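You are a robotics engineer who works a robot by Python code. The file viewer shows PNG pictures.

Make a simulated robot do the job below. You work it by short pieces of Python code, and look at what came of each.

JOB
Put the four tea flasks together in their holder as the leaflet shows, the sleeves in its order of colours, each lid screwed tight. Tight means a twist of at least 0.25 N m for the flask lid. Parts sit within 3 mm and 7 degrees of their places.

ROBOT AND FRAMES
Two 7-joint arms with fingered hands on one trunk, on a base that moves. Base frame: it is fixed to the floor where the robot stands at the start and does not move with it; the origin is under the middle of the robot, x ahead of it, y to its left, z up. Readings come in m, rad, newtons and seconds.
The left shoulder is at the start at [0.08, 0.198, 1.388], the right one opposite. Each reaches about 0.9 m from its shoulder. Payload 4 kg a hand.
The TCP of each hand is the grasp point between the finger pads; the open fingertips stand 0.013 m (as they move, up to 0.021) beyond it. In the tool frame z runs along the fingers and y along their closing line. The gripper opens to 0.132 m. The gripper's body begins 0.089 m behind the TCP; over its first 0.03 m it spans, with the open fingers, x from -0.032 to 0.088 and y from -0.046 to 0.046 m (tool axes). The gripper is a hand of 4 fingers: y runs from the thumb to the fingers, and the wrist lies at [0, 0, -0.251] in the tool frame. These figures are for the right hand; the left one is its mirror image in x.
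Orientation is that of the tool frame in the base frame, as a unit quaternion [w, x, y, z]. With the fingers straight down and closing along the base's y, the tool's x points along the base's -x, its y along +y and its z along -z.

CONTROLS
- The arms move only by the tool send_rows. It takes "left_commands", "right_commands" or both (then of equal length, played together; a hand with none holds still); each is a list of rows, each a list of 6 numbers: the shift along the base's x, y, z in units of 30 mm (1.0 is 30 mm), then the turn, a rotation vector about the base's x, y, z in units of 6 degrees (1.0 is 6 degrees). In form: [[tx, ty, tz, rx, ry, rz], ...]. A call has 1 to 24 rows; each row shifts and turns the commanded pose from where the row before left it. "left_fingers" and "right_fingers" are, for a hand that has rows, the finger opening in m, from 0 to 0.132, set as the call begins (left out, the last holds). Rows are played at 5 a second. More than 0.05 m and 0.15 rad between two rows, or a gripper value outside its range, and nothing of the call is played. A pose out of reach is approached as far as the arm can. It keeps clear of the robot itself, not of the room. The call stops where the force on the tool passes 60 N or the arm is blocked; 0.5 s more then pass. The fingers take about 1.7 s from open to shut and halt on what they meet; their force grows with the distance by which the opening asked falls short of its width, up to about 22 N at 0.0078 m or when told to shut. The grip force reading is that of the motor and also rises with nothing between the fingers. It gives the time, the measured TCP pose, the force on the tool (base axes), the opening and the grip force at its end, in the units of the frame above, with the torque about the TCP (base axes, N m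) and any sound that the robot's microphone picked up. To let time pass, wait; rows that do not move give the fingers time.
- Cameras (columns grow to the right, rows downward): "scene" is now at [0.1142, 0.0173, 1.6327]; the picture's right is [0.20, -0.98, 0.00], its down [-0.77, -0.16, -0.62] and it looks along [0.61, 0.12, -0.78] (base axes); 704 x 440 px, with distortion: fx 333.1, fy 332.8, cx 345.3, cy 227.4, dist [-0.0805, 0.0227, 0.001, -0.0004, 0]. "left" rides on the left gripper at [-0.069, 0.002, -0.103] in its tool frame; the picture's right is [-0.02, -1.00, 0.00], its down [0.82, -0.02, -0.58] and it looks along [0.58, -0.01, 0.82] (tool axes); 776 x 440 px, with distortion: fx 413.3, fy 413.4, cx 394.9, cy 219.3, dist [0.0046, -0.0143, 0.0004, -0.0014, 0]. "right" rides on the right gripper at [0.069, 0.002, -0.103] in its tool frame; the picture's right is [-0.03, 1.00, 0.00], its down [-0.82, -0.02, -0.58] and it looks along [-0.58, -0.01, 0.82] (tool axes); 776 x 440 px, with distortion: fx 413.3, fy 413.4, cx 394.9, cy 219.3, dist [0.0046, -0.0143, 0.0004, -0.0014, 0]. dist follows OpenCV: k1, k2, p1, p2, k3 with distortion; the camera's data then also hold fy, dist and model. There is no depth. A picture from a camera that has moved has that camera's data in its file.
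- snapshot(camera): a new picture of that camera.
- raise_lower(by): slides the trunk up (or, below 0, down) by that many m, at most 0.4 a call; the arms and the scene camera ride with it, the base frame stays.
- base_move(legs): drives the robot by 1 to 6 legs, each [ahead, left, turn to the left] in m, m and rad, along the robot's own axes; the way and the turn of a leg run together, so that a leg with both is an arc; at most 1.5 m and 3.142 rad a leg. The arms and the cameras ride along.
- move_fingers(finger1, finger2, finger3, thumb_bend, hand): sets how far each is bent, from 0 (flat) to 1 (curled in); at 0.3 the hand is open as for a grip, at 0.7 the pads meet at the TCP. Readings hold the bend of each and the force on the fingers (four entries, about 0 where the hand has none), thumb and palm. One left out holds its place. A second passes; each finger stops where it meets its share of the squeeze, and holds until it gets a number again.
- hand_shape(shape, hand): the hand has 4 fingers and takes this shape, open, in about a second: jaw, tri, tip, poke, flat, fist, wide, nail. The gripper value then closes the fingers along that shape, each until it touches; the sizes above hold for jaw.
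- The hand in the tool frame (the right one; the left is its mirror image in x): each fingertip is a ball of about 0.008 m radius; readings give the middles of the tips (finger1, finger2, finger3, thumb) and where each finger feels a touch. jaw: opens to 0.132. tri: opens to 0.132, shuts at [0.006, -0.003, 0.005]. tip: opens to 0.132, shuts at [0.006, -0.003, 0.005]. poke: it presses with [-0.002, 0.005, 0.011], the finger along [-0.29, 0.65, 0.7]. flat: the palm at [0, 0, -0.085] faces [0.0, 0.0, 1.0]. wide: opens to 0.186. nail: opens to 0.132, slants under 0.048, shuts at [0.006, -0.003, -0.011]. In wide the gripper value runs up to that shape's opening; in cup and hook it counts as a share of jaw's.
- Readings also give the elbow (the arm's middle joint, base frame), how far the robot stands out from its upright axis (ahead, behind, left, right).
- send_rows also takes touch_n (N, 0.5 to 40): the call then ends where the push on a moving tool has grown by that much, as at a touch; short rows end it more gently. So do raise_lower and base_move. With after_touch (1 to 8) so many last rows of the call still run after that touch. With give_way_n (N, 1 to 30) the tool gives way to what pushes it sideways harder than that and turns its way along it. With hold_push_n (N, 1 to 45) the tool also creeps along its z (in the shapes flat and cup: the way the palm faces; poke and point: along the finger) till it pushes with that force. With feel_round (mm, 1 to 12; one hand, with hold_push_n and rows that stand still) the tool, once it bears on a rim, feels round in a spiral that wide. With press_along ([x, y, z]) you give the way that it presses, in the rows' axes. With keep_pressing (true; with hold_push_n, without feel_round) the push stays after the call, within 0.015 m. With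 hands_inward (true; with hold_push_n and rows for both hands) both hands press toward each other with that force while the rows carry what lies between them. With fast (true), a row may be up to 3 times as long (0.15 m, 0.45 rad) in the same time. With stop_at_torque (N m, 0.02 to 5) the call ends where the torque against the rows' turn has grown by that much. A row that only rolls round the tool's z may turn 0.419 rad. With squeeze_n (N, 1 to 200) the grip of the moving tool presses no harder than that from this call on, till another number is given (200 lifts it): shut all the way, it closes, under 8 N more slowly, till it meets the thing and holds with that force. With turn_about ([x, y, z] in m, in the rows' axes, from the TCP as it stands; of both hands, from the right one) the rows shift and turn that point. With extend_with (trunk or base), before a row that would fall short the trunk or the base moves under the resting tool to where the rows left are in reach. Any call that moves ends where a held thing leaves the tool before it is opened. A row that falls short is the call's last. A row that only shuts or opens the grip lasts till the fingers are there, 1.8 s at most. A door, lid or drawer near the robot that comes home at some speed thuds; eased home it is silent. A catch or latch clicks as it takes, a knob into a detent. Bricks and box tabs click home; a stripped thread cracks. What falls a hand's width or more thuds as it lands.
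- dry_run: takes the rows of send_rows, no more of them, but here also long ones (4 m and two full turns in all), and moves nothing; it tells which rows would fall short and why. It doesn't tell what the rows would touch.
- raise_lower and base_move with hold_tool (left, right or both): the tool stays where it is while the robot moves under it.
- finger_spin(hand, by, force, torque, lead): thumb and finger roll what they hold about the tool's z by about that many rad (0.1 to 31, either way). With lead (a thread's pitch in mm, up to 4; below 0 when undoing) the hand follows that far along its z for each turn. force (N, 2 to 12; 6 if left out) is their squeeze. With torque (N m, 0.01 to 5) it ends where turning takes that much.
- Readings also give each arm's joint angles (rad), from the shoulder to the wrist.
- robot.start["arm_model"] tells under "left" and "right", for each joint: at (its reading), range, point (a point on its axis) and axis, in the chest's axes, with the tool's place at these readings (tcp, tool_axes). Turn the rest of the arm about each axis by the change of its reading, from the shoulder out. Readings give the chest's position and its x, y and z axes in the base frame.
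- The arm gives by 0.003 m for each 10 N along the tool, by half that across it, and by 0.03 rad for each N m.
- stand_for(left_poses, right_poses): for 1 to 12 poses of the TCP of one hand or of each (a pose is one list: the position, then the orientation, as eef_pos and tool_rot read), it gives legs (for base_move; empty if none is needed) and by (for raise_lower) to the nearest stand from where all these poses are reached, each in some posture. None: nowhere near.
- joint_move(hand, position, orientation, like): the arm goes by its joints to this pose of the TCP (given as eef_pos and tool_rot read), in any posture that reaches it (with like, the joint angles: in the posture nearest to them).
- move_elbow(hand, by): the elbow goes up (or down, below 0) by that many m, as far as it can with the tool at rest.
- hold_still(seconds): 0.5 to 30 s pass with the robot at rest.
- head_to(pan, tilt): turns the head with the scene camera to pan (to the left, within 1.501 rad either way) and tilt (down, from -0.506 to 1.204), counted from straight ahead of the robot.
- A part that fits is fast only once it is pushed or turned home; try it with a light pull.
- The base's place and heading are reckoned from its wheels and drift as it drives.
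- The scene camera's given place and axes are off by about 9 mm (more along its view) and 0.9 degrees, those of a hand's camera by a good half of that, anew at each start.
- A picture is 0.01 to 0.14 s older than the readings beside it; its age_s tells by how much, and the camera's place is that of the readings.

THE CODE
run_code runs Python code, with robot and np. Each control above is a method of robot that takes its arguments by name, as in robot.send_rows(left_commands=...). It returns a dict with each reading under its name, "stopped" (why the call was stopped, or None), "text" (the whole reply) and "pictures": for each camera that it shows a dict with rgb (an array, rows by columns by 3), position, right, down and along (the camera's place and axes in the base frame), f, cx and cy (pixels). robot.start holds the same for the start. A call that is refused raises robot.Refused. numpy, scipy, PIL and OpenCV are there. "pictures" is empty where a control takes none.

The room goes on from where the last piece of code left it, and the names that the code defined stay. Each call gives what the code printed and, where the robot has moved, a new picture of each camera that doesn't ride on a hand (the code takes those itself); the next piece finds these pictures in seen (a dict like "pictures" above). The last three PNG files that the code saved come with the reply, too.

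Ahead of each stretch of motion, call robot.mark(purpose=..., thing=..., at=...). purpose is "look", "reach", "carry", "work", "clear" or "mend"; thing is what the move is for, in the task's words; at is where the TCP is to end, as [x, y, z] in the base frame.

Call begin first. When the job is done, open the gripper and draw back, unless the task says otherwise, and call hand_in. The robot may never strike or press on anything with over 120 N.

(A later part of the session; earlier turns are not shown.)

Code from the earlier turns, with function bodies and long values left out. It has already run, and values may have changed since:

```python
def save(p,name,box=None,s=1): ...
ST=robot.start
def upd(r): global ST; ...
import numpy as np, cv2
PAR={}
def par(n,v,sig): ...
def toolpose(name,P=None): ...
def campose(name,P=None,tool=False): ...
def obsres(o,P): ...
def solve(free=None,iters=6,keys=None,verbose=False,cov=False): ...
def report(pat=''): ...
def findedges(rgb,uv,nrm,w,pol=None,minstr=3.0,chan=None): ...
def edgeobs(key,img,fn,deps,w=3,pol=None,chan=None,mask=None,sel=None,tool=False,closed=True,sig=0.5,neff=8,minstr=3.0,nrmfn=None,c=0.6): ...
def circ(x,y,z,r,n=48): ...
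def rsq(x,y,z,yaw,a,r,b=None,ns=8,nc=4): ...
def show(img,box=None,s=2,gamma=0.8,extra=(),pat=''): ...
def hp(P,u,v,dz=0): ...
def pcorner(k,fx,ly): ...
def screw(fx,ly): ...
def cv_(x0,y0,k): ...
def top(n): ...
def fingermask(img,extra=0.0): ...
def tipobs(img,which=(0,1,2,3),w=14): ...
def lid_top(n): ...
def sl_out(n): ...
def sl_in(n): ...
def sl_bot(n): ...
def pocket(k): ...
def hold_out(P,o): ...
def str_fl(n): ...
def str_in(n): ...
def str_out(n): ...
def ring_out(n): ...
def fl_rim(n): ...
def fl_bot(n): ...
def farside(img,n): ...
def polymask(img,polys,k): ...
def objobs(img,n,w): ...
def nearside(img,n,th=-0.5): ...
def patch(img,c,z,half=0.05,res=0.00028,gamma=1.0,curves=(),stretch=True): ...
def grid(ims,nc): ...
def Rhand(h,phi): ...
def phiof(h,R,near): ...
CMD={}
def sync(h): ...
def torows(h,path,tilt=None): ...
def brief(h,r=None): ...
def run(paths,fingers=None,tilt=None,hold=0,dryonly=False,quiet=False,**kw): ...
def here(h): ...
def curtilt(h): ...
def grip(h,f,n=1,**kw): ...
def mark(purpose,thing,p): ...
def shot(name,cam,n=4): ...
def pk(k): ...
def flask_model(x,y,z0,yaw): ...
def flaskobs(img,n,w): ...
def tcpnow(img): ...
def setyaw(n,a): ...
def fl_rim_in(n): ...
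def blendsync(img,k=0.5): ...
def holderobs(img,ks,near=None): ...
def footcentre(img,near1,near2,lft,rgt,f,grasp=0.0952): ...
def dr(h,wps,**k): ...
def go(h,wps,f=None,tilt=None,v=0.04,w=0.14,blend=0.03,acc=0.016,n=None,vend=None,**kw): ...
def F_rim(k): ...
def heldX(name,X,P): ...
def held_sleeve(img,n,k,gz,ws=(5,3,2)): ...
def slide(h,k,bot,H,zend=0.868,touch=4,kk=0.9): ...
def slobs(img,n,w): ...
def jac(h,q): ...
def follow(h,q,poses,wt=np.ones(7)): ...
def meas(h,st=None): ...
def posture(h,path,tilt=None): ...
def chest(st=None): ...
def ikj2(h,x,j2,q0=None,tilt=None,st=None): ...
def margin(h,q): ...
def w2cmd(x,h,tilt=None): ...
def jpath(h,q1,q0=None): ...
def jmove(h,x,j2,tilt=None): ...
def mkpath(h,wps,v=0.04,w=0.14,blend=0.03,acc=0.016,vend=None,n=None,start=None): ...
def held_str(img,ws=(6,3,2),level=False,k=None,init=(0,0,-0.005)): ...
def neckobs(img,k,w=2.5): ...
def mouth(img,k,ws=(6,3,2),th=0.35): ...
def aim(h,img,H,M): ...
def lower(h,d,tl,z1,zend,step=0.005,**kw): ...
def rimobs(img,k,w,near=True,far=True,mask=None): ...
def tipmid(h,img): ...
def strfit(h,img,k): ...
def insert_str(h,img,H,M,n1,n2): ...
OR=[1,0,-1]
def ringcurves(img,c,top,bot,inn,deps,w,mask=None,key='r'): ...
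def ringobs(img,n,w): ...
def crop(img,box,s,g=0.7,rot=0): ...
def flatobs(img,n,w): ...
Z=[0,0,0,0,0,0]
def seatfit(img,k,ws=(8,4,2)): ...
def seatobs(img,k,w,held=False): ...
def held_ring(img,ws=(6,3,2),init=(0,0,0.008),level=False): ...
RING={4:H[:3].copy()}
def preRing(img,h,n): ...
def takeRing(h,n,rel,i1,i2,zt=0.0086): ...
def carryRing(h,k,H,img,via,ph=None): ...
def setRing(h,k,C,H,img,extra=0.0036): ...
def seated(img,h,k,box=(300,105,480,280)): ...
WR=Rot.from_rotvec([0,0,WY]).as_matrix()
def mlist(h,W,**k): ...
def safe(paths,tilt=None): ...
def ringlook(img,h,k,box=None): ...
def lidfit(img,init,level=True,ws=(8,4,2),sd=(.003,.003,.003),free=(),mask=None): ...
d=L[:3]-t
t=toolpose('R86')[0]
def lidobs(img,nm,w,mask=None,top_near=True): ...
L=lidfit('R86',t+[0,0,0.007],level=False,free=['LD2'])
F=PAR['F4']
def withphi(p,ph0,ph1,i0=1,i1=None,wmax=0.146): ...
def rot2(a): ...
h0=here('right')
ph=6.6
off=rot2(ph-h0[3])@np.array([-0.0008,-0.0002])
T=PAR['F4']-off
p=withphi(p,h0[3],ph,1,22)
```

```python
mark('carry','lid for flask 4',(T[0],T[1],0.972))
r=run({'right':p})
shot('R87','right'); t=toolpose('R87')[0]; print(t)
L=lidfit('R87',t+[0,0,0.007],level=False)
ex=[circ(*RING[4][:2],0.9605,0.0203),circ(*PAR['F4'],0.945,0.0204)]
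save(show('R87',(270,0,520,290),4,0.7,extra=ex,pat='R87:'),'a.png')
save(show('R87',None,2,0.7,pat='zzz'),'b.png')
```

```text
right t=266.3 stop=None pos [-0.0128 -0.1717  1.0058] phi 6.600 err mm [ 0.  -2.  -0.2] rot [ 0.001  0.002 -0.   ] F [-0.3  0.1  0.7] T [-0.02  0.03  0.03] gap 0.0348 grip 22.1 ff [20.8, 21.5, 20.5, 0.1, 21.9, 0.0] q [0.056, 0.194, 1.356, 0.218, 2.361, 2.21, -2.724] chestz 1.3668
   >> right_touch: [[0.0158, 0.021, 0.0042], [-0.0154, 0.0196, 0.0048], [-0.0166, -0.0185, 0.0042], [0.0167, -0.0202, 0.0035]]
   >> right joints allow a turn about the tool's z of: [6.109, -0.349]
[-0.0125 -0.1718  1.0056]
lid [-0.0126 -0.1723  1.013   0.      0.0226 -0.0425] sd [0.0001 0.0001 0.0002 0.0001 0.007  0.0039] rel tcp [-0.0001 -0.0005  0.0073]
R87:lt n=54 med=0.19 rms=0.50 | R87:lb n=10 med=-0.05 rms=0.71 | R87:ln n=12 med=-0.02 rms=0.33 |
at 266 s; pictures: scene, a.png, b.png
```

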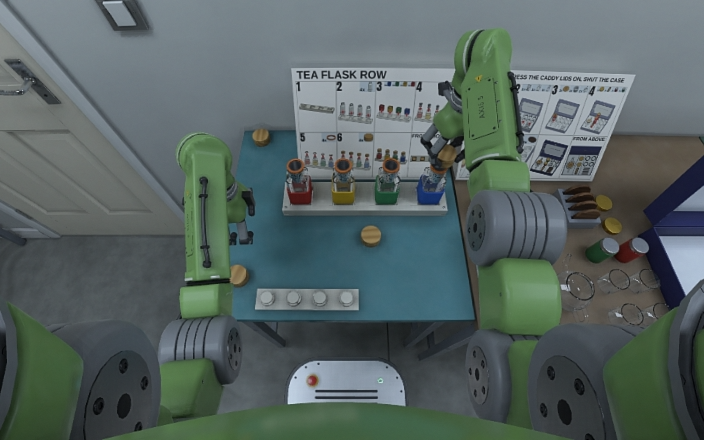

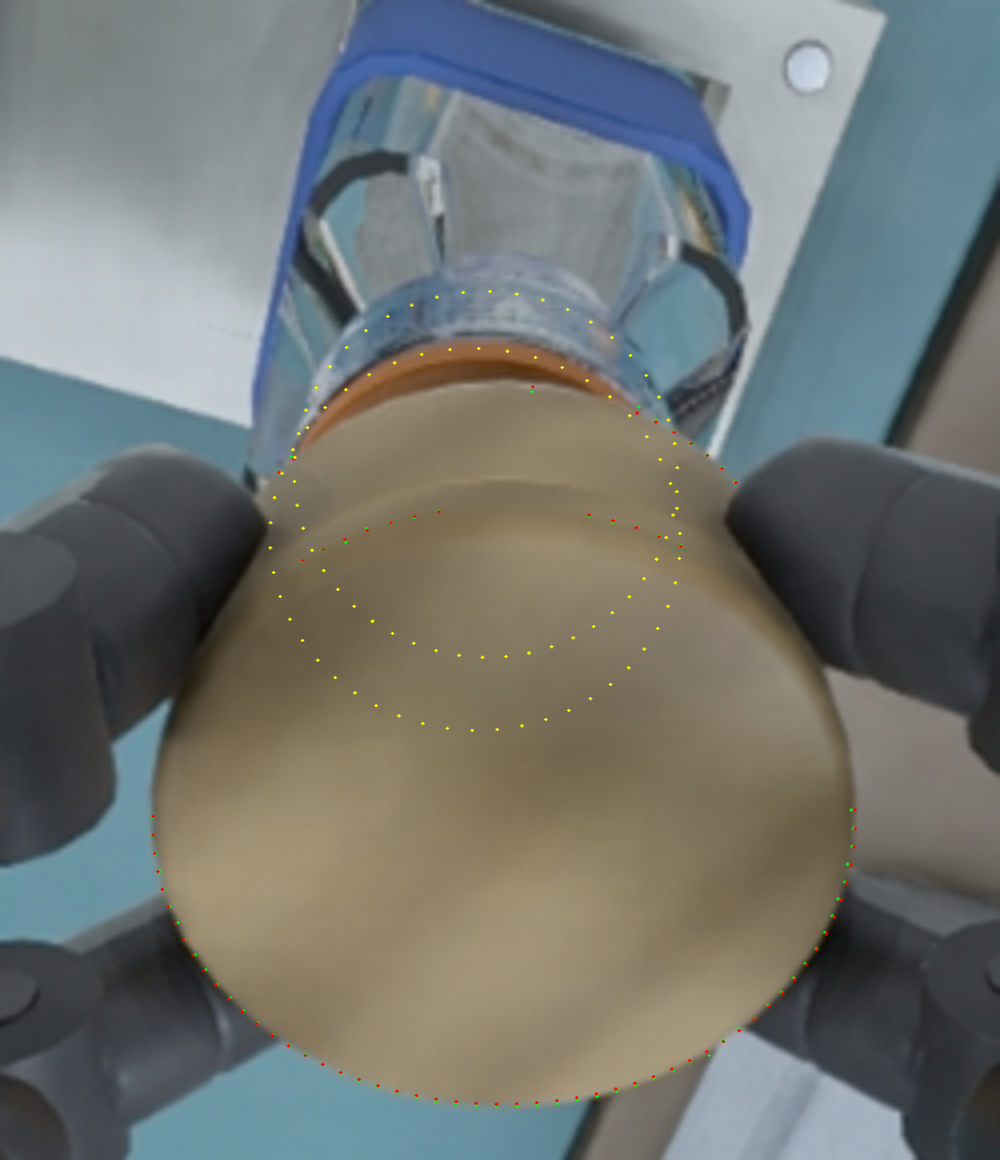

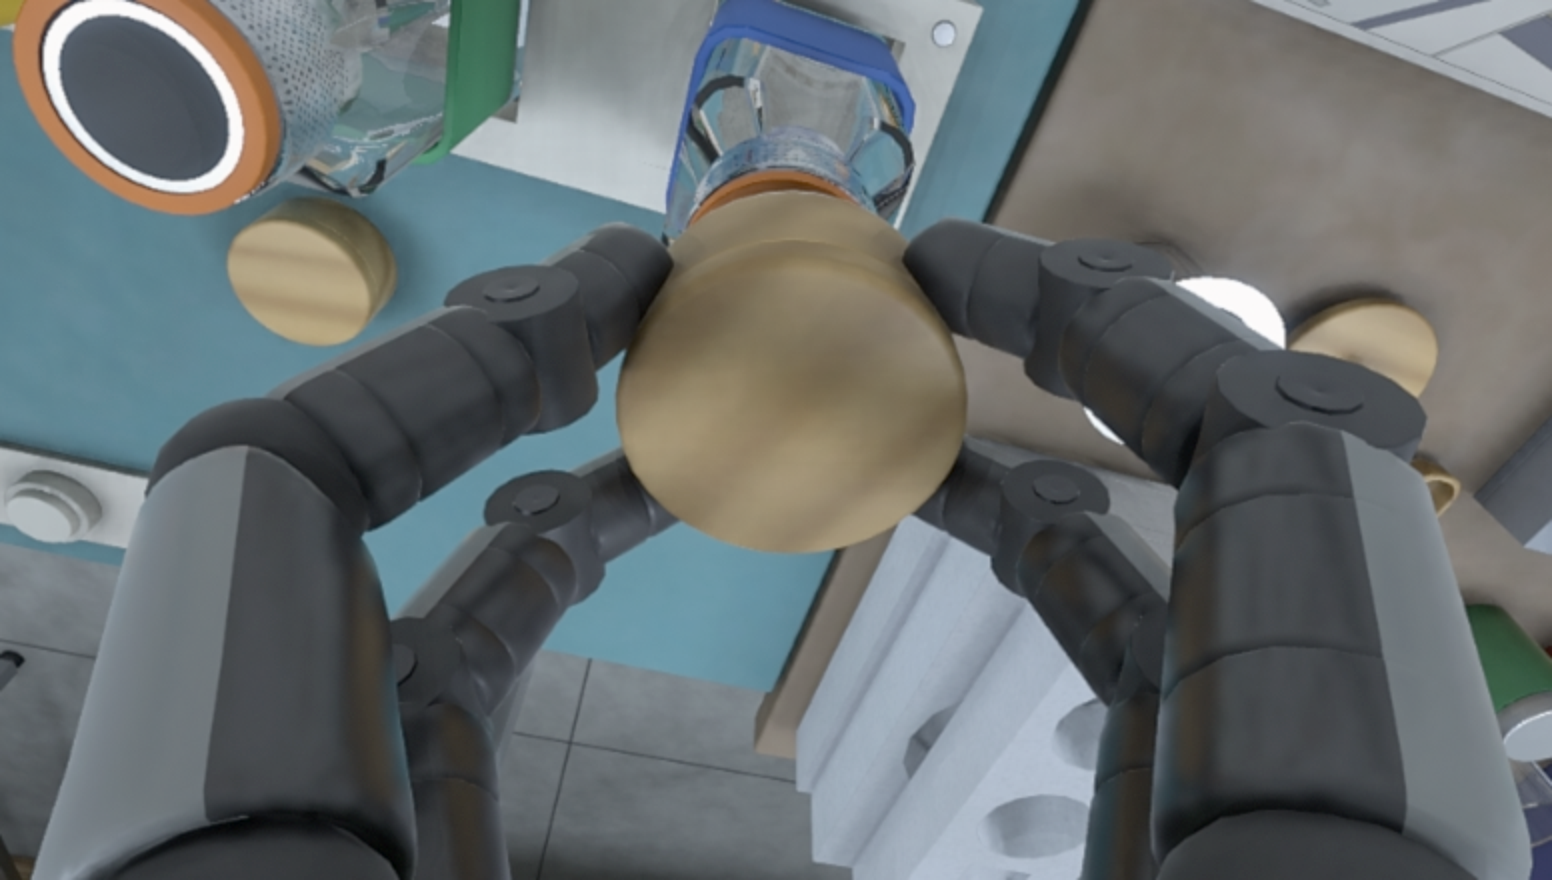

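```python
def crescent(img,k,ws=(6,3,2)):
    nm='CR_'+img; par(nm,[*RING[k][:2],0.9606],np.array([.003,.003,.0006]))
    o=np.array(campose(img)['position']); c=RING[k][:2]; u=o[:2]-c; u/=np.linalg.norm(u); cs=lambda X:((X[:,:2]-c)@u)/np.linalg.norm(X[:,:2]-c,axis=1)
    for w in ws:
        edgeobs('cr',img,lambda P,o:circ(*P[nm],P['rg'][1],144),[nm],w,pol=-1,chan=OR,sel=lambda X,uv,n:cs(X)>0.68,mask=False,minstr=6); s=solve(free=[nm],iters=4)
    print('ring',PAR[nm],s[nm],'vs stored',(PAR[nm][:2]-RING[k][:2])*1e3); report(img+':cr'); return PAR[nm]
def lidobs(img,nm,w,mask=None,top_near=True):
    o=np.array(campose(img)['position']); c=PAR[nm][:2].copy(); u=o[:2]-c; u/=np.linalg.norm(u); cs=lambda X:((X[:,:2]-c)@u)/np.linalg.norm(X[:,:2]-c,axis=1)
    top=lambda P,o:heldX(nm,circ(0,0,0,P['LD'][0],96),P)
    edgeobs('lt',img,top,[nm,'LD'],w,pol=-1,chan=OR,sel=lambda X,uv,n:cs(X)<0.2,mask=False)
    edgeobs('lb',img,lambda P,o:heldX(nm,circ(0,0,-P['LD'][1],P['LD'][0],96),P),[nm,'LD'],min(w,3),pol=None,chan=[0,1,0],sel=lambda X,uv,n:cs(X)>0.75,mask=False)
    edgeobs('ln',img,lambda P,o:heldX(nm,circ(0,0,-P['LD2'][0],P['LD'][0],96),P),[nm,'LD','LD2'],min(w,2),pol=1,sel=lambda X,uv,n:cs(X)>0.8,mask=False,minstr=1.0)
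def lidheld(img,rel=(0,0,0.007)):
    t=toolpose(img)[0]; L=lidfit(img,t+rel,level=True,ws=(6,3)).copy(); return lidfit(img,L[:3],level=False,ws=(2.5,2))
L=lidheld('R87'); Cr=crescent('R87',4)
save(show('R87',(300,60,490,200),6,0.7,pat='R87:'),'a.png')
print('to ring',(Cr[:2]-L[:2])*1e3,'to flask (abs)',(PAR['F4']-L[:2])*1e3)
```

```text
lid [-0.0114 -0.1718  1.0132  0.      0.      0.    ] sd [0.0001 0.0001 0.0002 0.0001 0.0001 0.0001] rel tcp [ 0.001  -0.0001  0.0076]
R87:lt n=54 med=-0.07 rms=0.39 | R87:lb n=22 med=0.08 rms=0.47 | R87:ln n=13 med=-0.82 rms=1.08 | 
lid [-0.0111 -0.1721  1.0132  0.      0.0226  0.0179] sd [0.0001 0.0002 0.0002 0.0001 0.0105 0.0047] rel tcp [ 0.0013 -0.0004  0.0076]
R87:lt n=54 med=0.01 rms=0.56 | R87:lb n=22 med=-0.01 rms=0.46 | R87:ln n=13 med=0.01 rms=0.73 | 
ring [-0.012  -0.1697  0.9606] [0.0002 0.0002 0.0006] vs stored [ 0.8958 -0.5171]
R87:cr n=39 med=0.02 rms=0.19 | 
to ring [-0.8246  2.423 ] to flask (abs) [-0.8441  2.2625]
at 266 s; pictures: a.png
```

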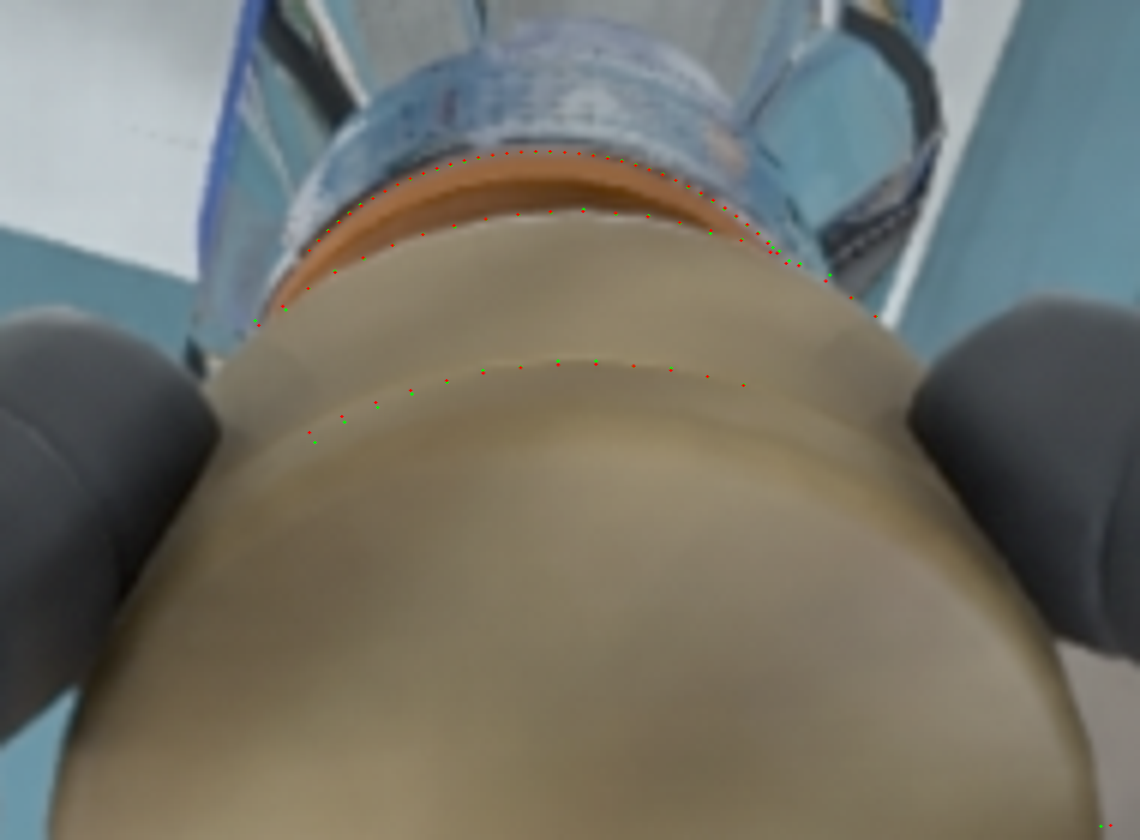

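```python
h0=here('right'); d=np.array([-0.0006,0.0021])
r=lower('right',d,curtilt('right'),0.991,0.962,step=0.004,touch_n=4)
shot('R88','right'); print(toolpose('R88')[0]); L=lidheld('R88')
save(show('R88',(270,0,520,290),4,0.7,pat='R88:'),'a.png')
```

```text
right t=268.8 stop=stopped in row 10 (right hand): the force on the tool changed by as much as was asked; the commanded pose now lies on the row's line, as far along as the tool got pos [-0.0133 -0.1697  0.9783] phi 6.598 err mm [ 0.1 -2.1 16.3] rot [-0.     0.002 -0.002] F [ 0.3 -0.4  0.2] T [-0.02 -0.04 -0.01] gap 0.0352 grip 22.6 ff [21.9, 21.4, 20.6, 0.0, 22.5, 0.0] q [0.052, 0.171, 1.297, 0.258, 2.403, 2.14, -2.677] chestz 1.3675
   >> right_touch: [[0.0162, 0.0198, 0.0036], [-0.0165, 0.02, 0.0051], [-0.0161, -0.0185, 0.004], [0.0161, -0.02, 0.0041]]
   >> right joints allow a turn about the tool's z of: [6.109, -0.349]
   >> stopped in row 10 (right hand): the force on the tool changed by as much as was asked; the commanded pose now lies on the row's line, as far along as the tool got
[-0.0131 -0.1693  0.9788]
lid [-0.0123 -0.1693  0.9863  0.      0.      0.    ] sd [0.0001 0.0001 0.0002 0.0001 0.0001 0.0001] rel tcp [0.0009 0.     0.0075]
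R88:lt n=54 med=-0.04 rms=0.26 | R88:lb n=22 med=0.08 rms=0.76 | R88:ln n=13 med=-0.73 rms=1.13 | 
lid [-0.0121 -0.1697  0.9862  0.      0.0282  0.0179] sd [0.0001 0.0002 0.0002 0.0001 0.0109 0.0049] rel tcp [ 0.0011 -0.0004  0.0074]
R88:lt n=54 med=-0.02 rms=0.52 | R88:lb n=22 med=-0.10 rms=0.69 | R88:ln n=13 med=-0.07 rms=0.71 |
at 269 s; pictures: scene, a.png
```

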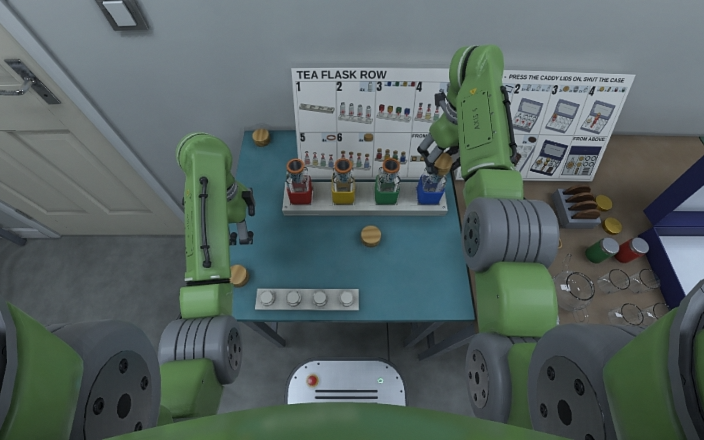

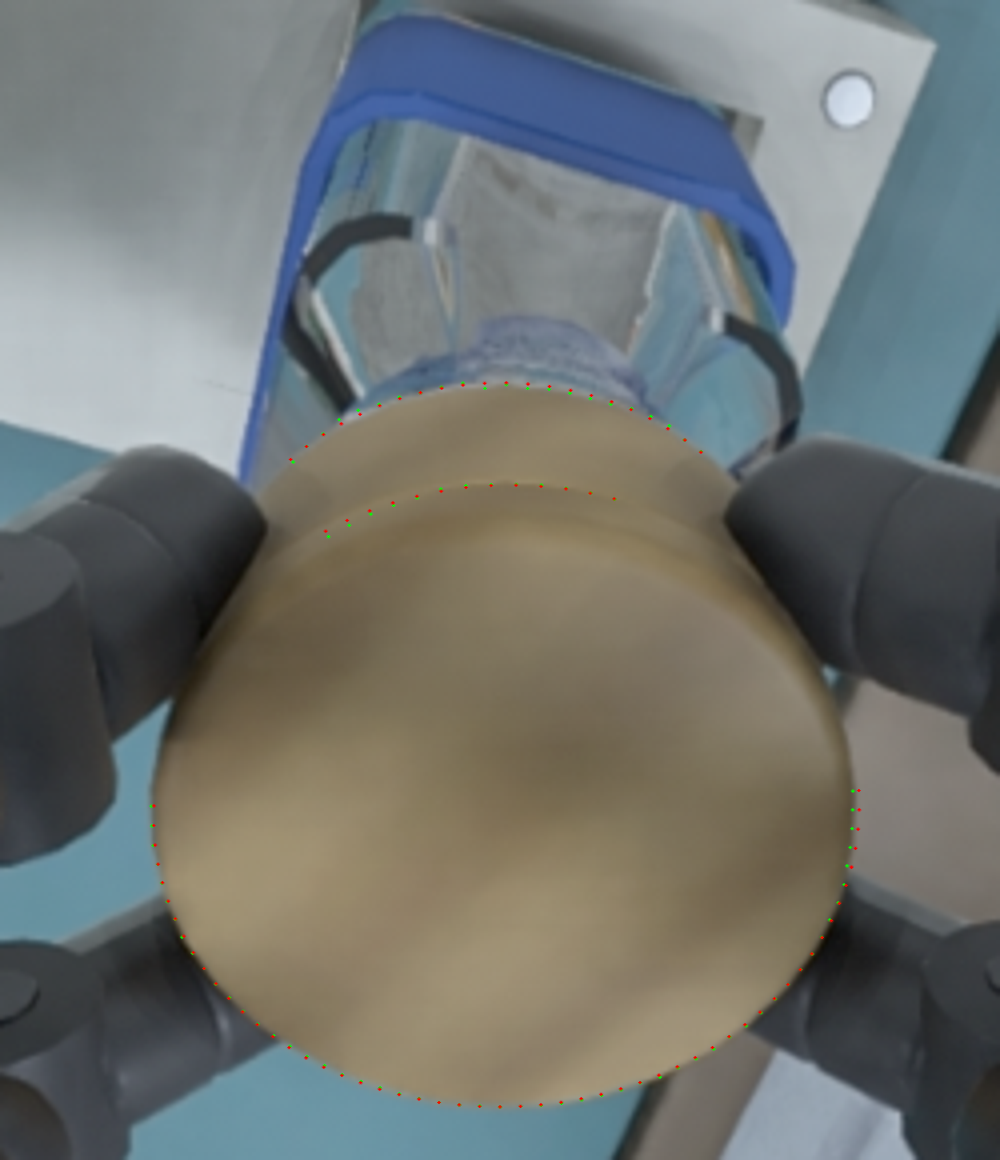

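```python
mark('work','lid for flask 4',(*here('right')[:2],0.968))
r=upd(robot.send_rows(right_commands=[Z]*5,hold_push_n=6)); brief('right'); print(r['text'][:400])
```

```text
right t=270.4 stop=None pos [-0.0125 -0.1693  0.9785] phi 6.596 err mm [ 0.9 -1.7  0.2] rot [-0.001 -0.004 -0.004] F [-0.3  0.5  6.4] T [-0.06 -0.11 -0.01] gap 0.0349 grip 22.3 ff [23.4, 21.5, 21.4, 0.1, 23.2, 0.0] q [0.051, 0.164, 1.295, 0.267, 2.407, 2.131, -2.67] chestz 1.3673
   >> left_mean force: [-0.03, 0.18, 0.14]
   >> right_mean force: [-0.14, 0.18, 4.85]
   >> right_touch: [[0.0156, 0.0199, 0.0048], [-0.015, 0.0203, 0.0051], [-0.0159, -0.019, 0.003], [0.0172, -0.0199, 0.0037]]
   >> right joints allow a turn about the tool's z of: [6.109, -0.349]
t: 270.4
left_eef_pos: [0.7388, 0.3676, 0.9151]
left_tool_rot: [0.002, -0.673, 0.739, -0.001]
left_contact_force: [-0.8, 0.6, -0.3]
left_mean force: [-0.03, 0.18, 0.14]
left_wrist_torque: [0.02, 0.01, -0.03]
left_finger_gap: 0.0388
left_grip_force: 0.1
left_shape: nail
left_bend: [0.62, 0.62, 0.62, 0.46]
left_finger forces: [0.1, 0.0, 0.1, 0.0, 0.0, 0.0]
left_fingertips: [[-0.0189, 0.027, -0.0112]
at 271 s; pictures: scene
```

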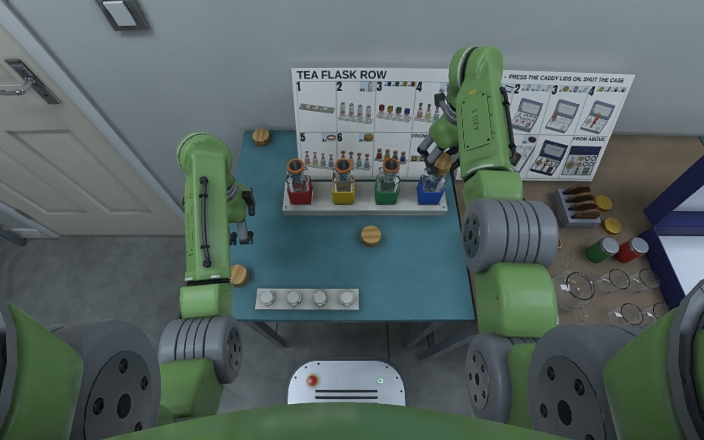

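```python
print(ST['right_wrist_torque'], WR.T@np.array(ST['right_wrist_torque']))
def rel_rows(h,steps,**kw):
    rows=[[*(WR@np.array(s[:3],float)/0.03),0,0,(s[3] if len(s)>3 else 0)/np.radians(6)] for s in steps]
    rows=[[float(v) for v in r] for r in rows]
    r=upd(robot.send_rows(**{h+'_commands':rows},**kw)); sync(h); brief(h); return r
dd=np.array([0.88,-0.48])*0.0013
r=rel_rows('right',[(0,0,0.0025),(dd[0],dd[1],0.0005),(0,0,0)])
r=rel_rows('right',[(0,0,-0.003)]*6,touch_n=4)
```

```text
[-0.08, -0.1, -0.01] [-0.0629 -0.1115 -0.01  ]
right t=271.6 stop=None pos [-0.014  -0.1701  0.9777] phi 6.596 err mm [0. 0. 0.] rot [0. 0. 0.] F [-0.6  0.4  2.6] T [-0.01 -0.04  0.03] gap 0.0351 grip 21.8 ff [23.1, 21.4, 21.5, 0.0, 23.2, 0.0] q [0.054, 0.176, 1.29, 0.258, 2.409, 2.14, -2.679] chestz 1.3672
   >> right_touch: [[0.016, 0.0201, 0.0039], [-0.0152, 0.0205, 0.0058], [-0.0159, -0.0188, 0.0039], [0.0165, -0.02, 0.0043]]
   >> right joints allow a turn about the tool's z of: [6.109, -0.349]
right t=272.7 stop=stopped in row 3 (right hand): the force on the tool changed by as much as was asked; the commanded pose now lies on the row's line, as far along as the tool got pos [-0.0114 -0.1712  0.9758] phi 6.596 err mm [0. 0. 0.] rot [0. 0. 0.] F [ 0.3 -0.2  0.4] T [ 0.04  0.07 -0.03] gap 0.0351 grip 22.1 ff [22.6, 22.1, 21.1, 0.0, 23.2, 0.0] q [0.054, 0.173, 1.288, 0.264, 2.409, 2.135, -2.676] chestz 1.3662
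   >> right_touch: [[0.0156, 0.0205, 0.0039], [-0.0163, 0.0195, 0.0045], [-0.0157, -0.019, 0.0051], [0.0169, -0.02, 0.0037]]
   >> right joints allow a turn about the tool's z of: [6.109, -0.349]
   >> stopped in row 3 (right hand): the force on the tool changed by as much as was asked; the commanded pose now lies on the row's line, as far along as the tool got
at 273 s; pictures: scene
```

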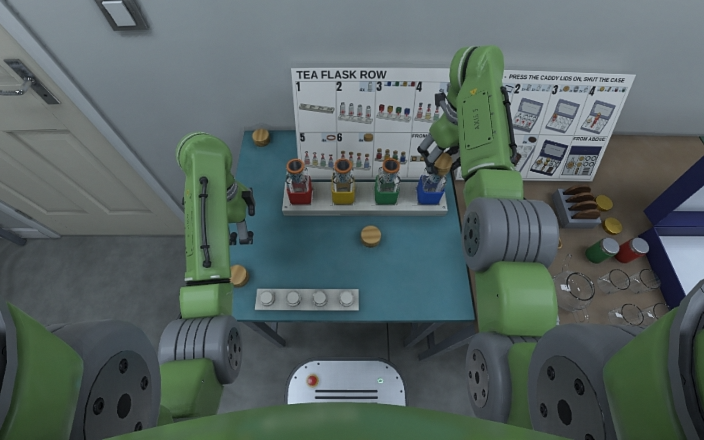

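```python
def bear(h):
    F=WR.T@np.array(ST[h+'_contact_force']); Tq=WR.T@np.array(ST[h+'_wrist_torque']); dz=-0.0187
    # T = r x F with r=(rx,ry,dz)
    ry=(Tq[0]+dz*F[1])/F[2]; rx=-(Tq[1]-dz*F[0])/F[2]; print('bears at mm',np.round([rx*1e3,ry*1e3],1),'F',F,'T',Tq); return np.array([rx,ry])
r=rel_rows('right',[(0,0,0)]*5,hold_push_n=6); b=bear('right')
shot('R89','right'); print(toolpose('R89')[0]); L=lidheld('R89')
save(show('R89',(270,0,520,290),4,0.7,pat='R89:'),'a.png')
```

```text
right t=274.2 stop=None pos [-0.0131 -0.1709  0.9713] phi 6.596 err mm [0. 0. 0.] rot [0. 0. 0.] F [-1.4  0.5  5.5] T [-0.03  0.05 -0.03] gap 0.0351 grip 22.4 ff [22.4, 22.0, 22.1, 0.0, 23.8, 0.0] q [0.056, 0.171, 1.271, 0.272, 2.419, 2.117, -2.665] chestz 1.3671
   >> left_mean force: [-0.07, -0.1, -0.01]
   >> right_mean force: [-0.85, 0.57, 2.63]
   >> right_touch: [[0.0158, 0.0201, 0.0042], [-0.0162, 0.0196, 0.0038], [-0.0168, -0.0189, 0.0047], [0.0163, -0.0199, 0.0043]]
   >> right joints allow a turn about the tool's z of: [6.109, -0.349]
bears at mm [-3.6 -6.7] F [-1.3954  0.4826  5.5   ] T [-0.0278  0.0461 -0.03  ]
[-0.013  -0.1697  0.9713]
lid [-0.0121 -0.1695  0.9791  0.      0.      0.    ] sd [0.0001 0.0001 0.0002 0.0001 0.0001 0.0001] rel tcp [0.0009 0.0001 0.0078]
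R89:lt n=54 med=-0.02 rms=0.34 | R89:lb n=22 med=-0.08 rms=0.62 | R89:ln n=12 med=-0.16 rms=0.80 | 
lid [-0.012  -0.1698  0.9791  0.      0.0213  0.0072] sd [0.0001 0.0001 0.0002 0.0001 0.0098 0.0044] rel tcp [ 0.001  -0.0001  0.0078]
R89:lt n=54 med=-0.00 rms=0.56 | R89:lb n=23 med=-0.05 rms=0.36 | R89:ln n=12 med=-0.03 rms=0.50 |
at 274 s; pictures: scene, a.png
```

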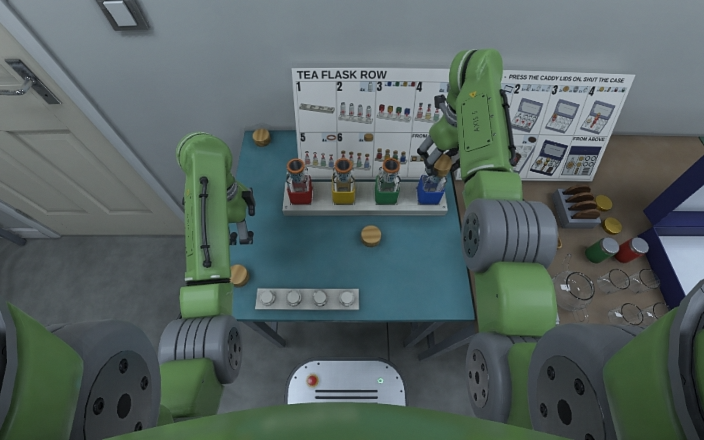

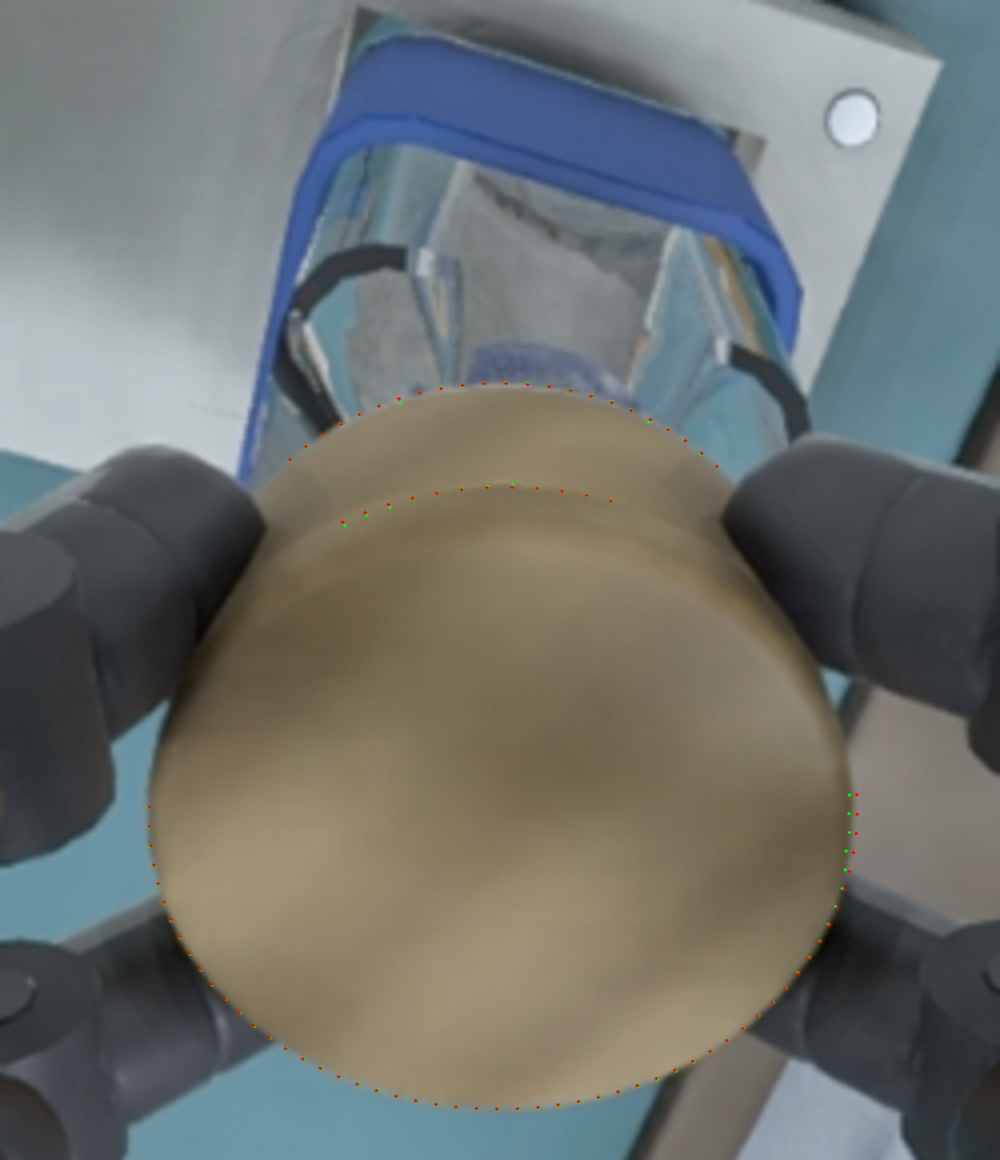

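```python
def screw(h,angles,push=5,tq=0.15):
    z0=meas(h)[0][2]; p0=here(h)[3]
    rows=[[0,0,0,0,0,float(-a/np.radians(6))] for a in angles]
    kw=dict(hold_push_n=push) if push else {}
    if tq: kw['stop_at_torque']=tq
    r=upd(robot.send_rows(**{h+'_commands':rows},**kw))
    CMD[h]['phi']=p0-sum(angles) if not r['stopped'] else CMD[h]['phi']
    q=ST[h+'_joint angles'][6]
    if r['stopped']:
        # unwrap phi by the joints' room
        m=re.search(r'row (\d+)',r['stopped']); k=int(m.group(1)) if m else len(angles); CMD[h]['phi']=p0-sum(angles[:k])
    sync(h); brief(h); print('turned %.2f rad, sank %.1f mm'%(p0-here(h)[3],(z0-meas(h)[0][2])*1e3)); return r
import re
mark('work','lid for flask 4',(*here('right')[:2],0.963))
r=screw('right',[0.08,0.15]+[0.22]*9+[0.15,0.08])
```

```text
right t=277.3 stop=None pos [-0.0119 -0.1698  0.9711] phi 4.159 err mm [0. 0. 0.] rot [0. 0. 0.] F [0.4 2.  4. ] T [0.02 0.02 0.01] gap 0.0351 grip 21.8 ff [22.8, 22.5, 22.0, 0.1, 23.2, 0.0] q [0.052, 0.215, 0.937, 0.716, 2.255, 2.367, -0.387] chestz 1.3677
   >> right_touch: [[0.017, 0.0203, 0.0039], [-0.0159, 0.0203, 0.0044], [-0.0165, -0.0196, 0.004], [0.0171, -0.0203, 0.004]]
   >> right joints allow a turn about the tool's z of: [3.665, -2.793]
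turned 2.44 rad, sank 0.2 mm
at 277 s; pictures: scene
```

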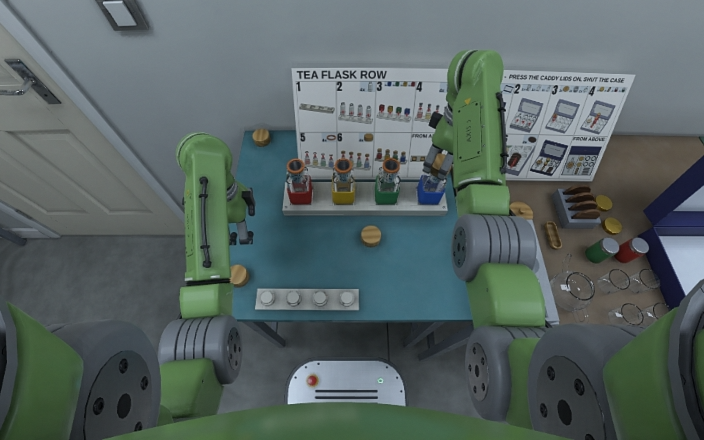

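```python
shot('R90','right'); print(toolpose('R90')[0]); L=lidheld('R90')
save(show('R90',(270,0,520,290),4,0.7,pat='R90:'),'a.png')
r=screw('right',[0.08,0.15]+[0.22]*13+[0.15,0.08])
shot('R91','right'); print(toolpose('R91')[0]); L=lidheld('R91')
save(show('R91',(270,0,520,290),4,0.7,pat='R91:'),'b.png')
```

```text
[-0.0123 -0.1698  0.9711]
lid [-0.0129 -0.1703  0.9787  0.      0.     -0.    ] sd [0.0001 0.0001 0.0002 0.0001 0.0001 0.0001] rel tcp [-0.0006 -0.0005  0.0076]
R90:lt n=55 med=-0.03 rms=0.27 | R90:lb n=22 med=0.19 rms=0.77 | R90:ln n=16 med=-0.24 rms=0.70 | 
lid [-0.013  -0.1703  0.9786  0.     -0.001  -0.0123] sd [0.0001 0.0001 0.0002 0.0001 0.0054 0.0073] rel tcp [-0.0007 -0.0005  0.0075]
R90:lt n=55 med=0.04 rms=0.23 | R90:lb n=22 med=-0.02 rms=0.21 | R90:ln n=15 med=-0.05 rms=0.23 | 
right t=281.2 stop=None pos [-0.0124 -0.1697  0.968 ] phi 0.841 err mm [0. 0. 0.] rot [0. 0. 0.] F [-0.6  1.3  4.9] T [-0.02  0.01  0.02] gap 0.0351 grip 22.3 ff [22.9, 22.5, 23.9, 0.0, 25.3, 0.0] q [0.056, 0.452, 0.333, 1.229, 1.988, 2.714, 2.656] chestz 1.3677
   >> right_touch: [[0.0148, 0.0197, 0.0041], [-0.0156, 0.0196, 0.0046], [-0.0168, -0.0194, 0.004], [0.0161, -0.02, 0.0051]]
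   >> right joints allow a turn about the tool's z of: [0.349, -6.109]
turned 3.32 rad, sank 3.1 mm
[-0.0123 -0.1695  0.9681]
lid [-0.0117 -0.169   0.976   0.     -0.      0.    ] sd [0.0001 0.0001 0.0002 0.0001 0.0001 0.0001] rel tcp [0.0006 0.0005 0.0079]
R91:lt n=54 med=-0.04 rms=0.31 | R91:lb n=22 med=-0.00 rms=0.59 | R91:ln n=14 med=-0.24 rms=0.56 | 
lid [-0.0115 -0.1691  0.976   0.      0.0105  0.015 ] sd [0.0001 0.0001 0.0002 0.0001 0.0069 0.0074] rel tcp [0.0008 0.0004 0.0079]
R91:lt n=54 med=0.03 rms=0.40 | R91:lb n=22 med=-0.06 rms=0.44 | R91:ln n=15 med=0.02 rms=0.66 |
at 281 s; pictures: scene, a.png, b.png
```

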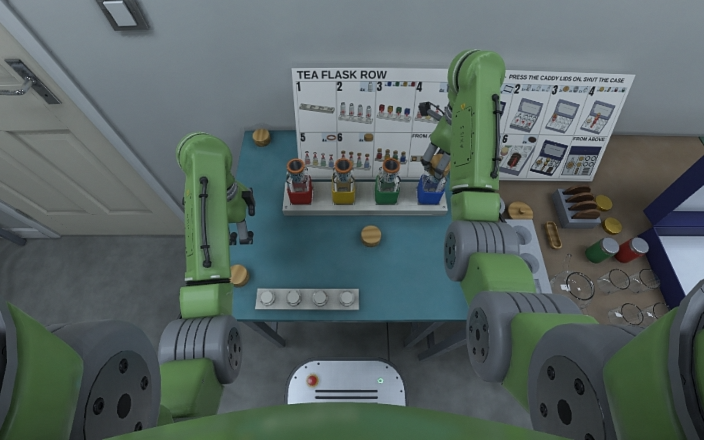

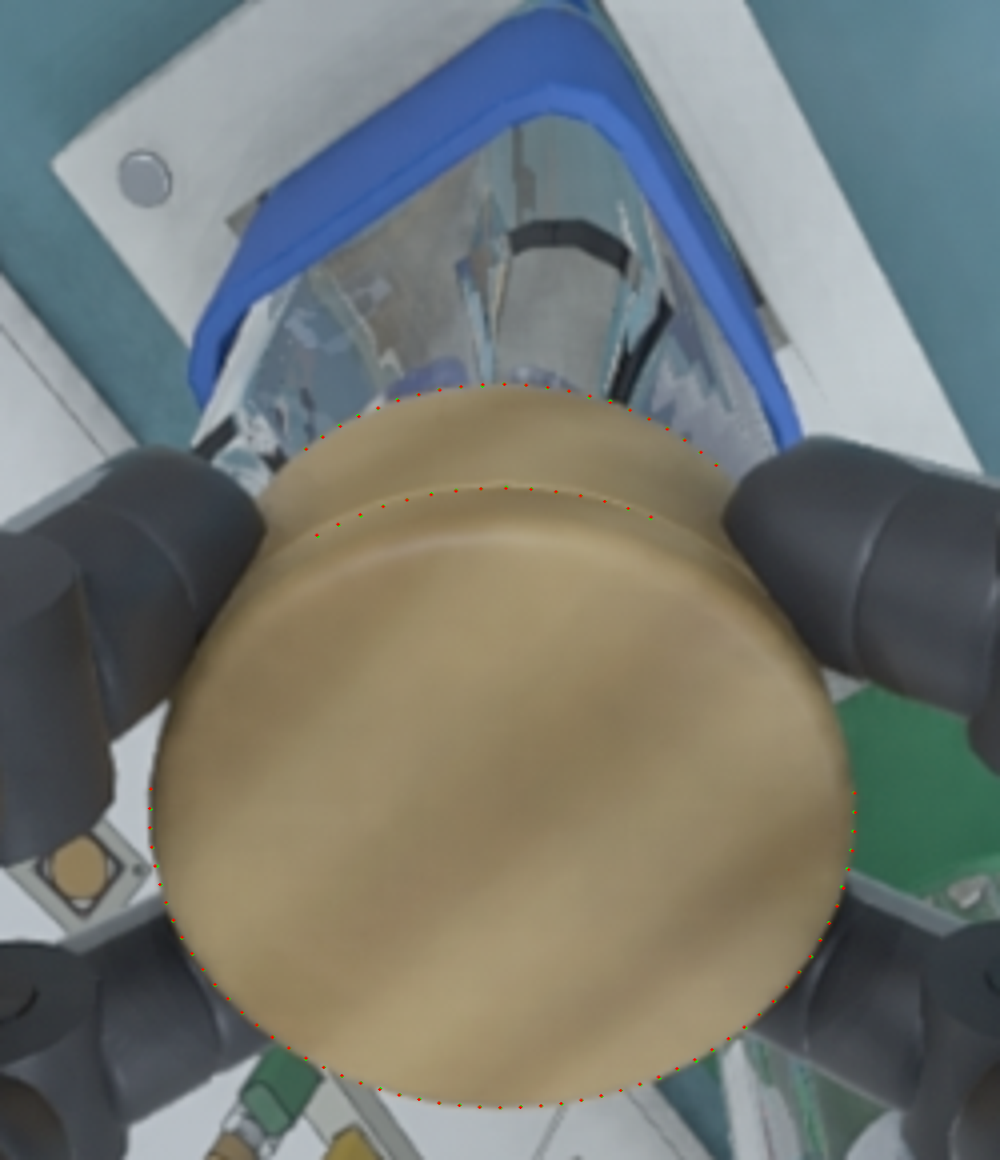

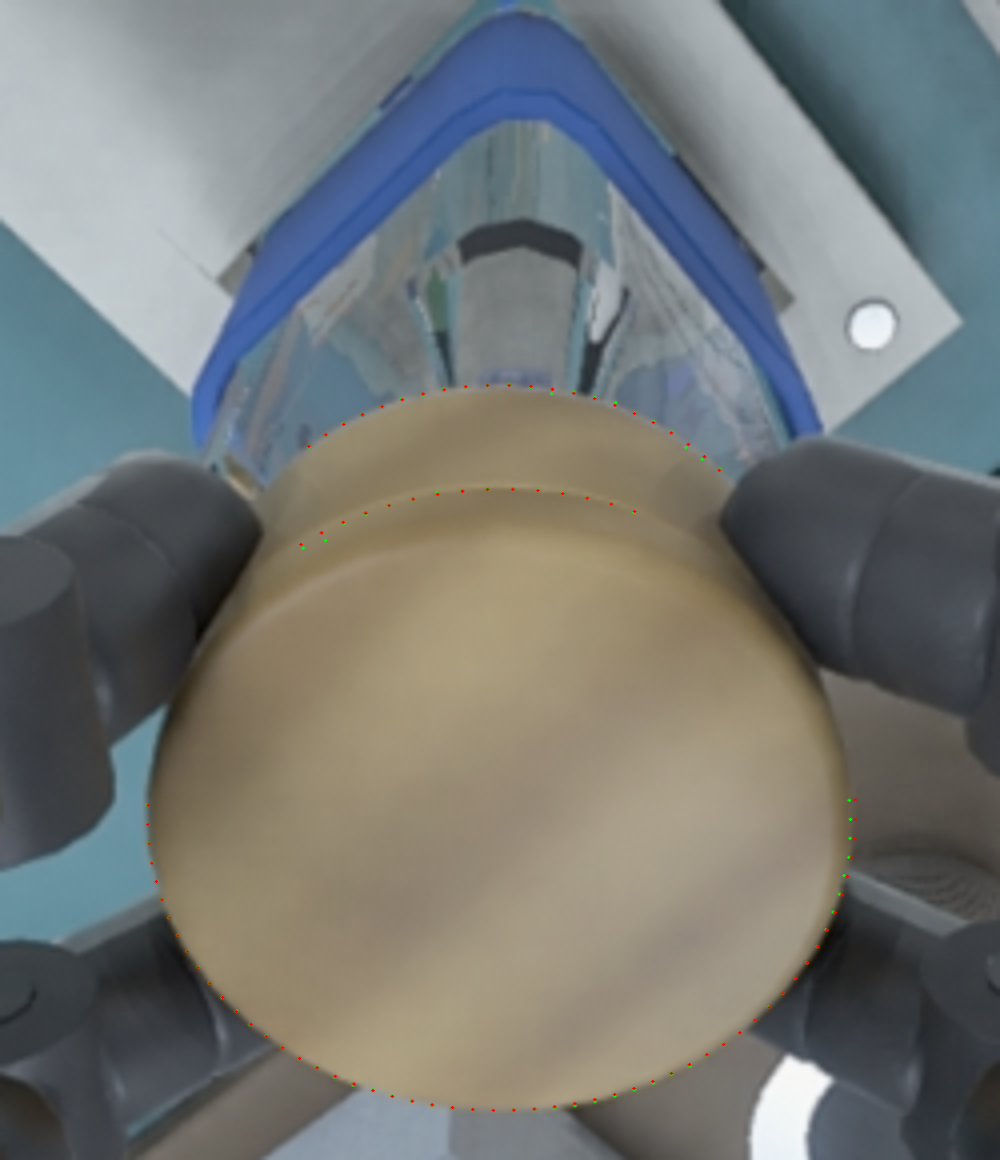

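```python
def rollback(h,ang,gap=0.056):
    n=int(np.ceil(ang/0.40))+1; w=np.ones(n); w[0]=w[-1]=0.5; w=w/w.sum()*ang
    rows=[Z]+[[0,0,0,0,0,float(a/np.radians(6))] for a in w]
    p0=here(h)[3]; r=upd(robot.send_rows(**{h+'_commands':rows,h+'_fingers':gap})); CMD[h]['phi']=p0+ang; sync(h); brief(h); return r
r=rollback('right',5.8)
shot('R92','right'); t=toolpose('R92')[0]; print(t); L=lidheld('R92',rel=(0,0,0.009))
save(show('R92',(270,0,520,290),4,0.7,pat='R92:'),'a.png')
```

```text
right t=287.0 stop=None pos [-0.0131 -0.1697  0.967 ] phi 6.640 err mm [0. 0. 0.] rot [0. 0. 0.] F [0.9 0.1 0.3] T [ 0.02  0.02 -0.03] gap 0.0567 grip 0.0 ff [0.0, 0.0, 0.0, 0.0, 0.1, 0.0] q [0.056, 0.169, 1.183, 0.389, 2.395, 2.164, -2.737] chestz 1.3713
   >> right joints allow a turn about the tool's z of: [6.109, -0.349]
[-0.0133 -0.1689  0.9676]
lid [-0.0131 -0.1679  0.9773  0.     -0.      0.    ] sd [0.0001 0.0001 0.0002 0.0001 0.0001 0.0001] rel tcp [0.0002 0.001  0.0097]
R92:lt n=54 med=-0.03 rms=0.28 | R92:lb n=22 med=0.38 rms=0.85 | R92:ln n=18 med=-0.28 rms=0.66 | 
lid [-0.0131 -0.1679  0.9771  0.     -0.0034  0.0099] sd [0.0001 0.0001 0.0002 0.0001 0.0078 0.0045] rel tcp [0.0001 0.0009 0.0095]
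R92:lt n=54 med=-0.03 rms=0.19 | R92:lb n=22 med=-0.09 rms=0.66 | R92:ln n=18 med=0.04 rms=0.73 |
at 287 s; pictures: scene, a.png
```

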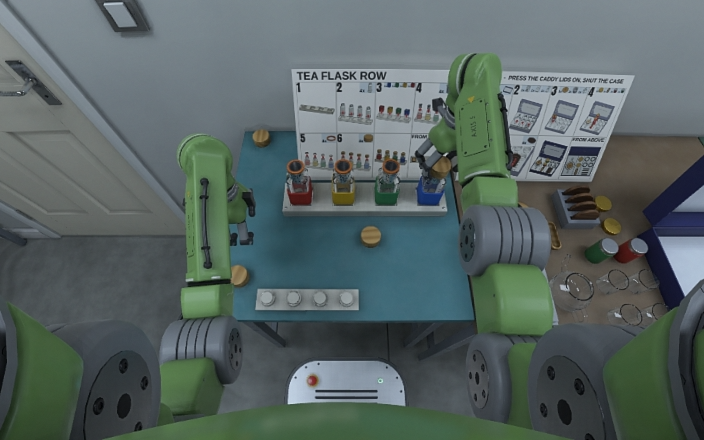

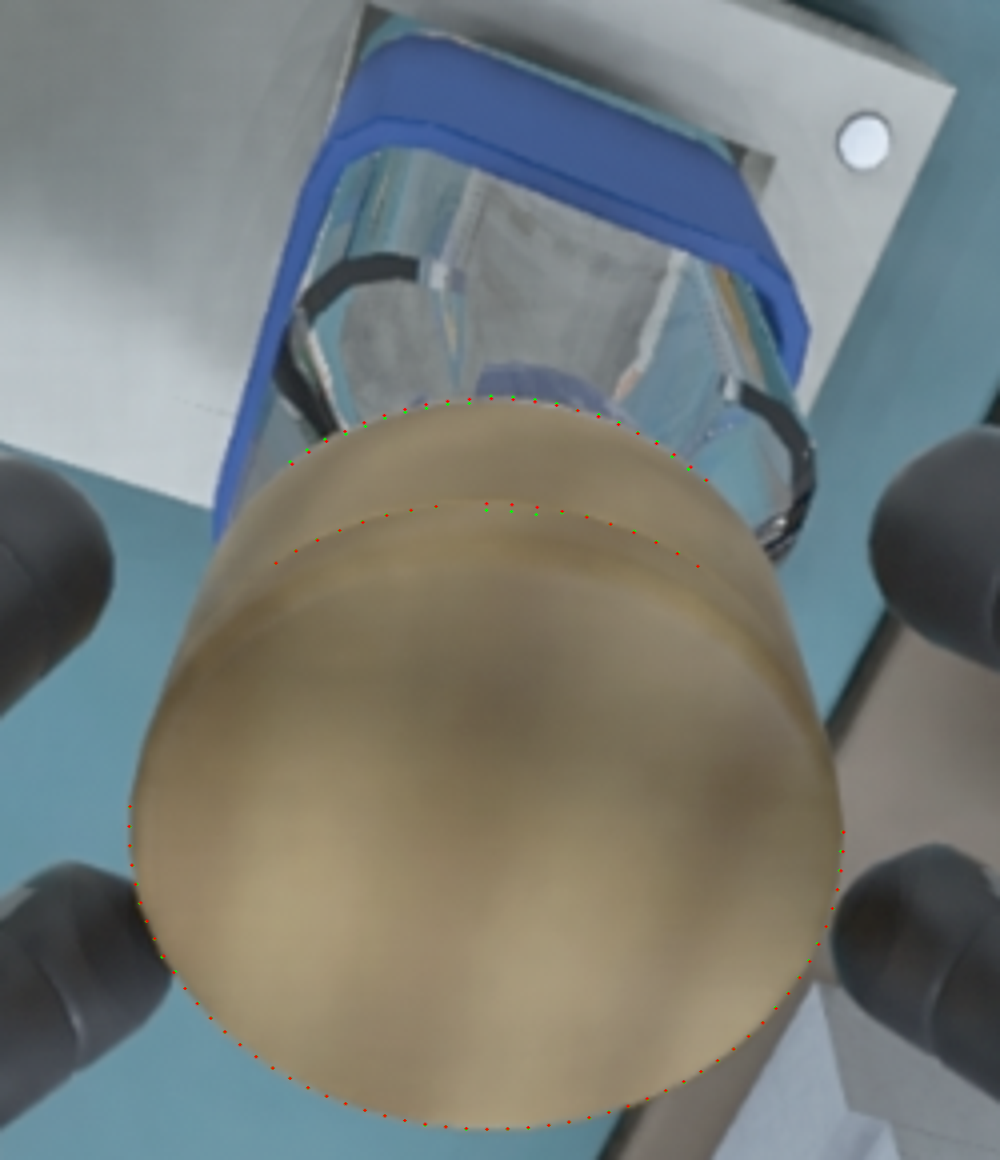

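```python
r=grip('right',0.0)
r=screw('right',[0.08]+[0.16]*23,tq=0.12)
print(ST['right_wrist_torque'])
```

```text
right t=288.9 stop=None pos [-0.012  -0.1708  0.9668] phi 6.640 err mm [ 1.1 -1.1 -0.2] rot [-0.001  0.004  0.   ] F [ 0.5  0.8 -0.2] T [ 0.01  0.   -0.01] gap 0.0345 grip 15.4 ff [16.1, 16.8, 16.5, 0.0, 16.4, 0.0] q [0.054, 0.173, 1.18, 0.387, 2.393, 2.164, -2.735] chestz 1.3712
   >> left_mean force: [-0.08, 0.09, 0.16]
   >> right_mean force: [-0.09, 0.15, -0.05]
   >> right_touch: [[0.0158, 0.0202, 0.004], [-0.0156, 0.0198, 0.005], [-0.0158, -0.0198, 0.0057], [0.0159, -0.0203, 0.0052]]
   >> right joints allow a turn about the tool's z of: [6.109, -0.349]
right t=294.2 stop=None pos [-0.0128 -0.1698  0.9647] phi 2.876 err mm [0. 0. 0.] rot [0. 0. 0.] F [-0.3  1.   3.8] T [-0.02  0.05  0.05] gap 0.0346 grip 22.0 ff [21.4, 22.0, 21.2, 0.0, 22.3, 0.1] q [0.049, 0.319, 0.614, 1.005, 2.142, 2.513, 0.791] chestz 1.3702
   >> right_touch: [[0.0157, 0.0198, 0.004], [-0.0156, 0.0199, 0.0043], [-0.0157, -0.0203, 0.0044], [0.016, -0.0204, 0.0039]]
   >> right joints allow a turn about the tool's z of: [2.443, -4.014]
turned 3.76 rad, sank 2.1 mm
[-0.01, 0.05, 0.05]
at 294 s; pictures: scene
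```

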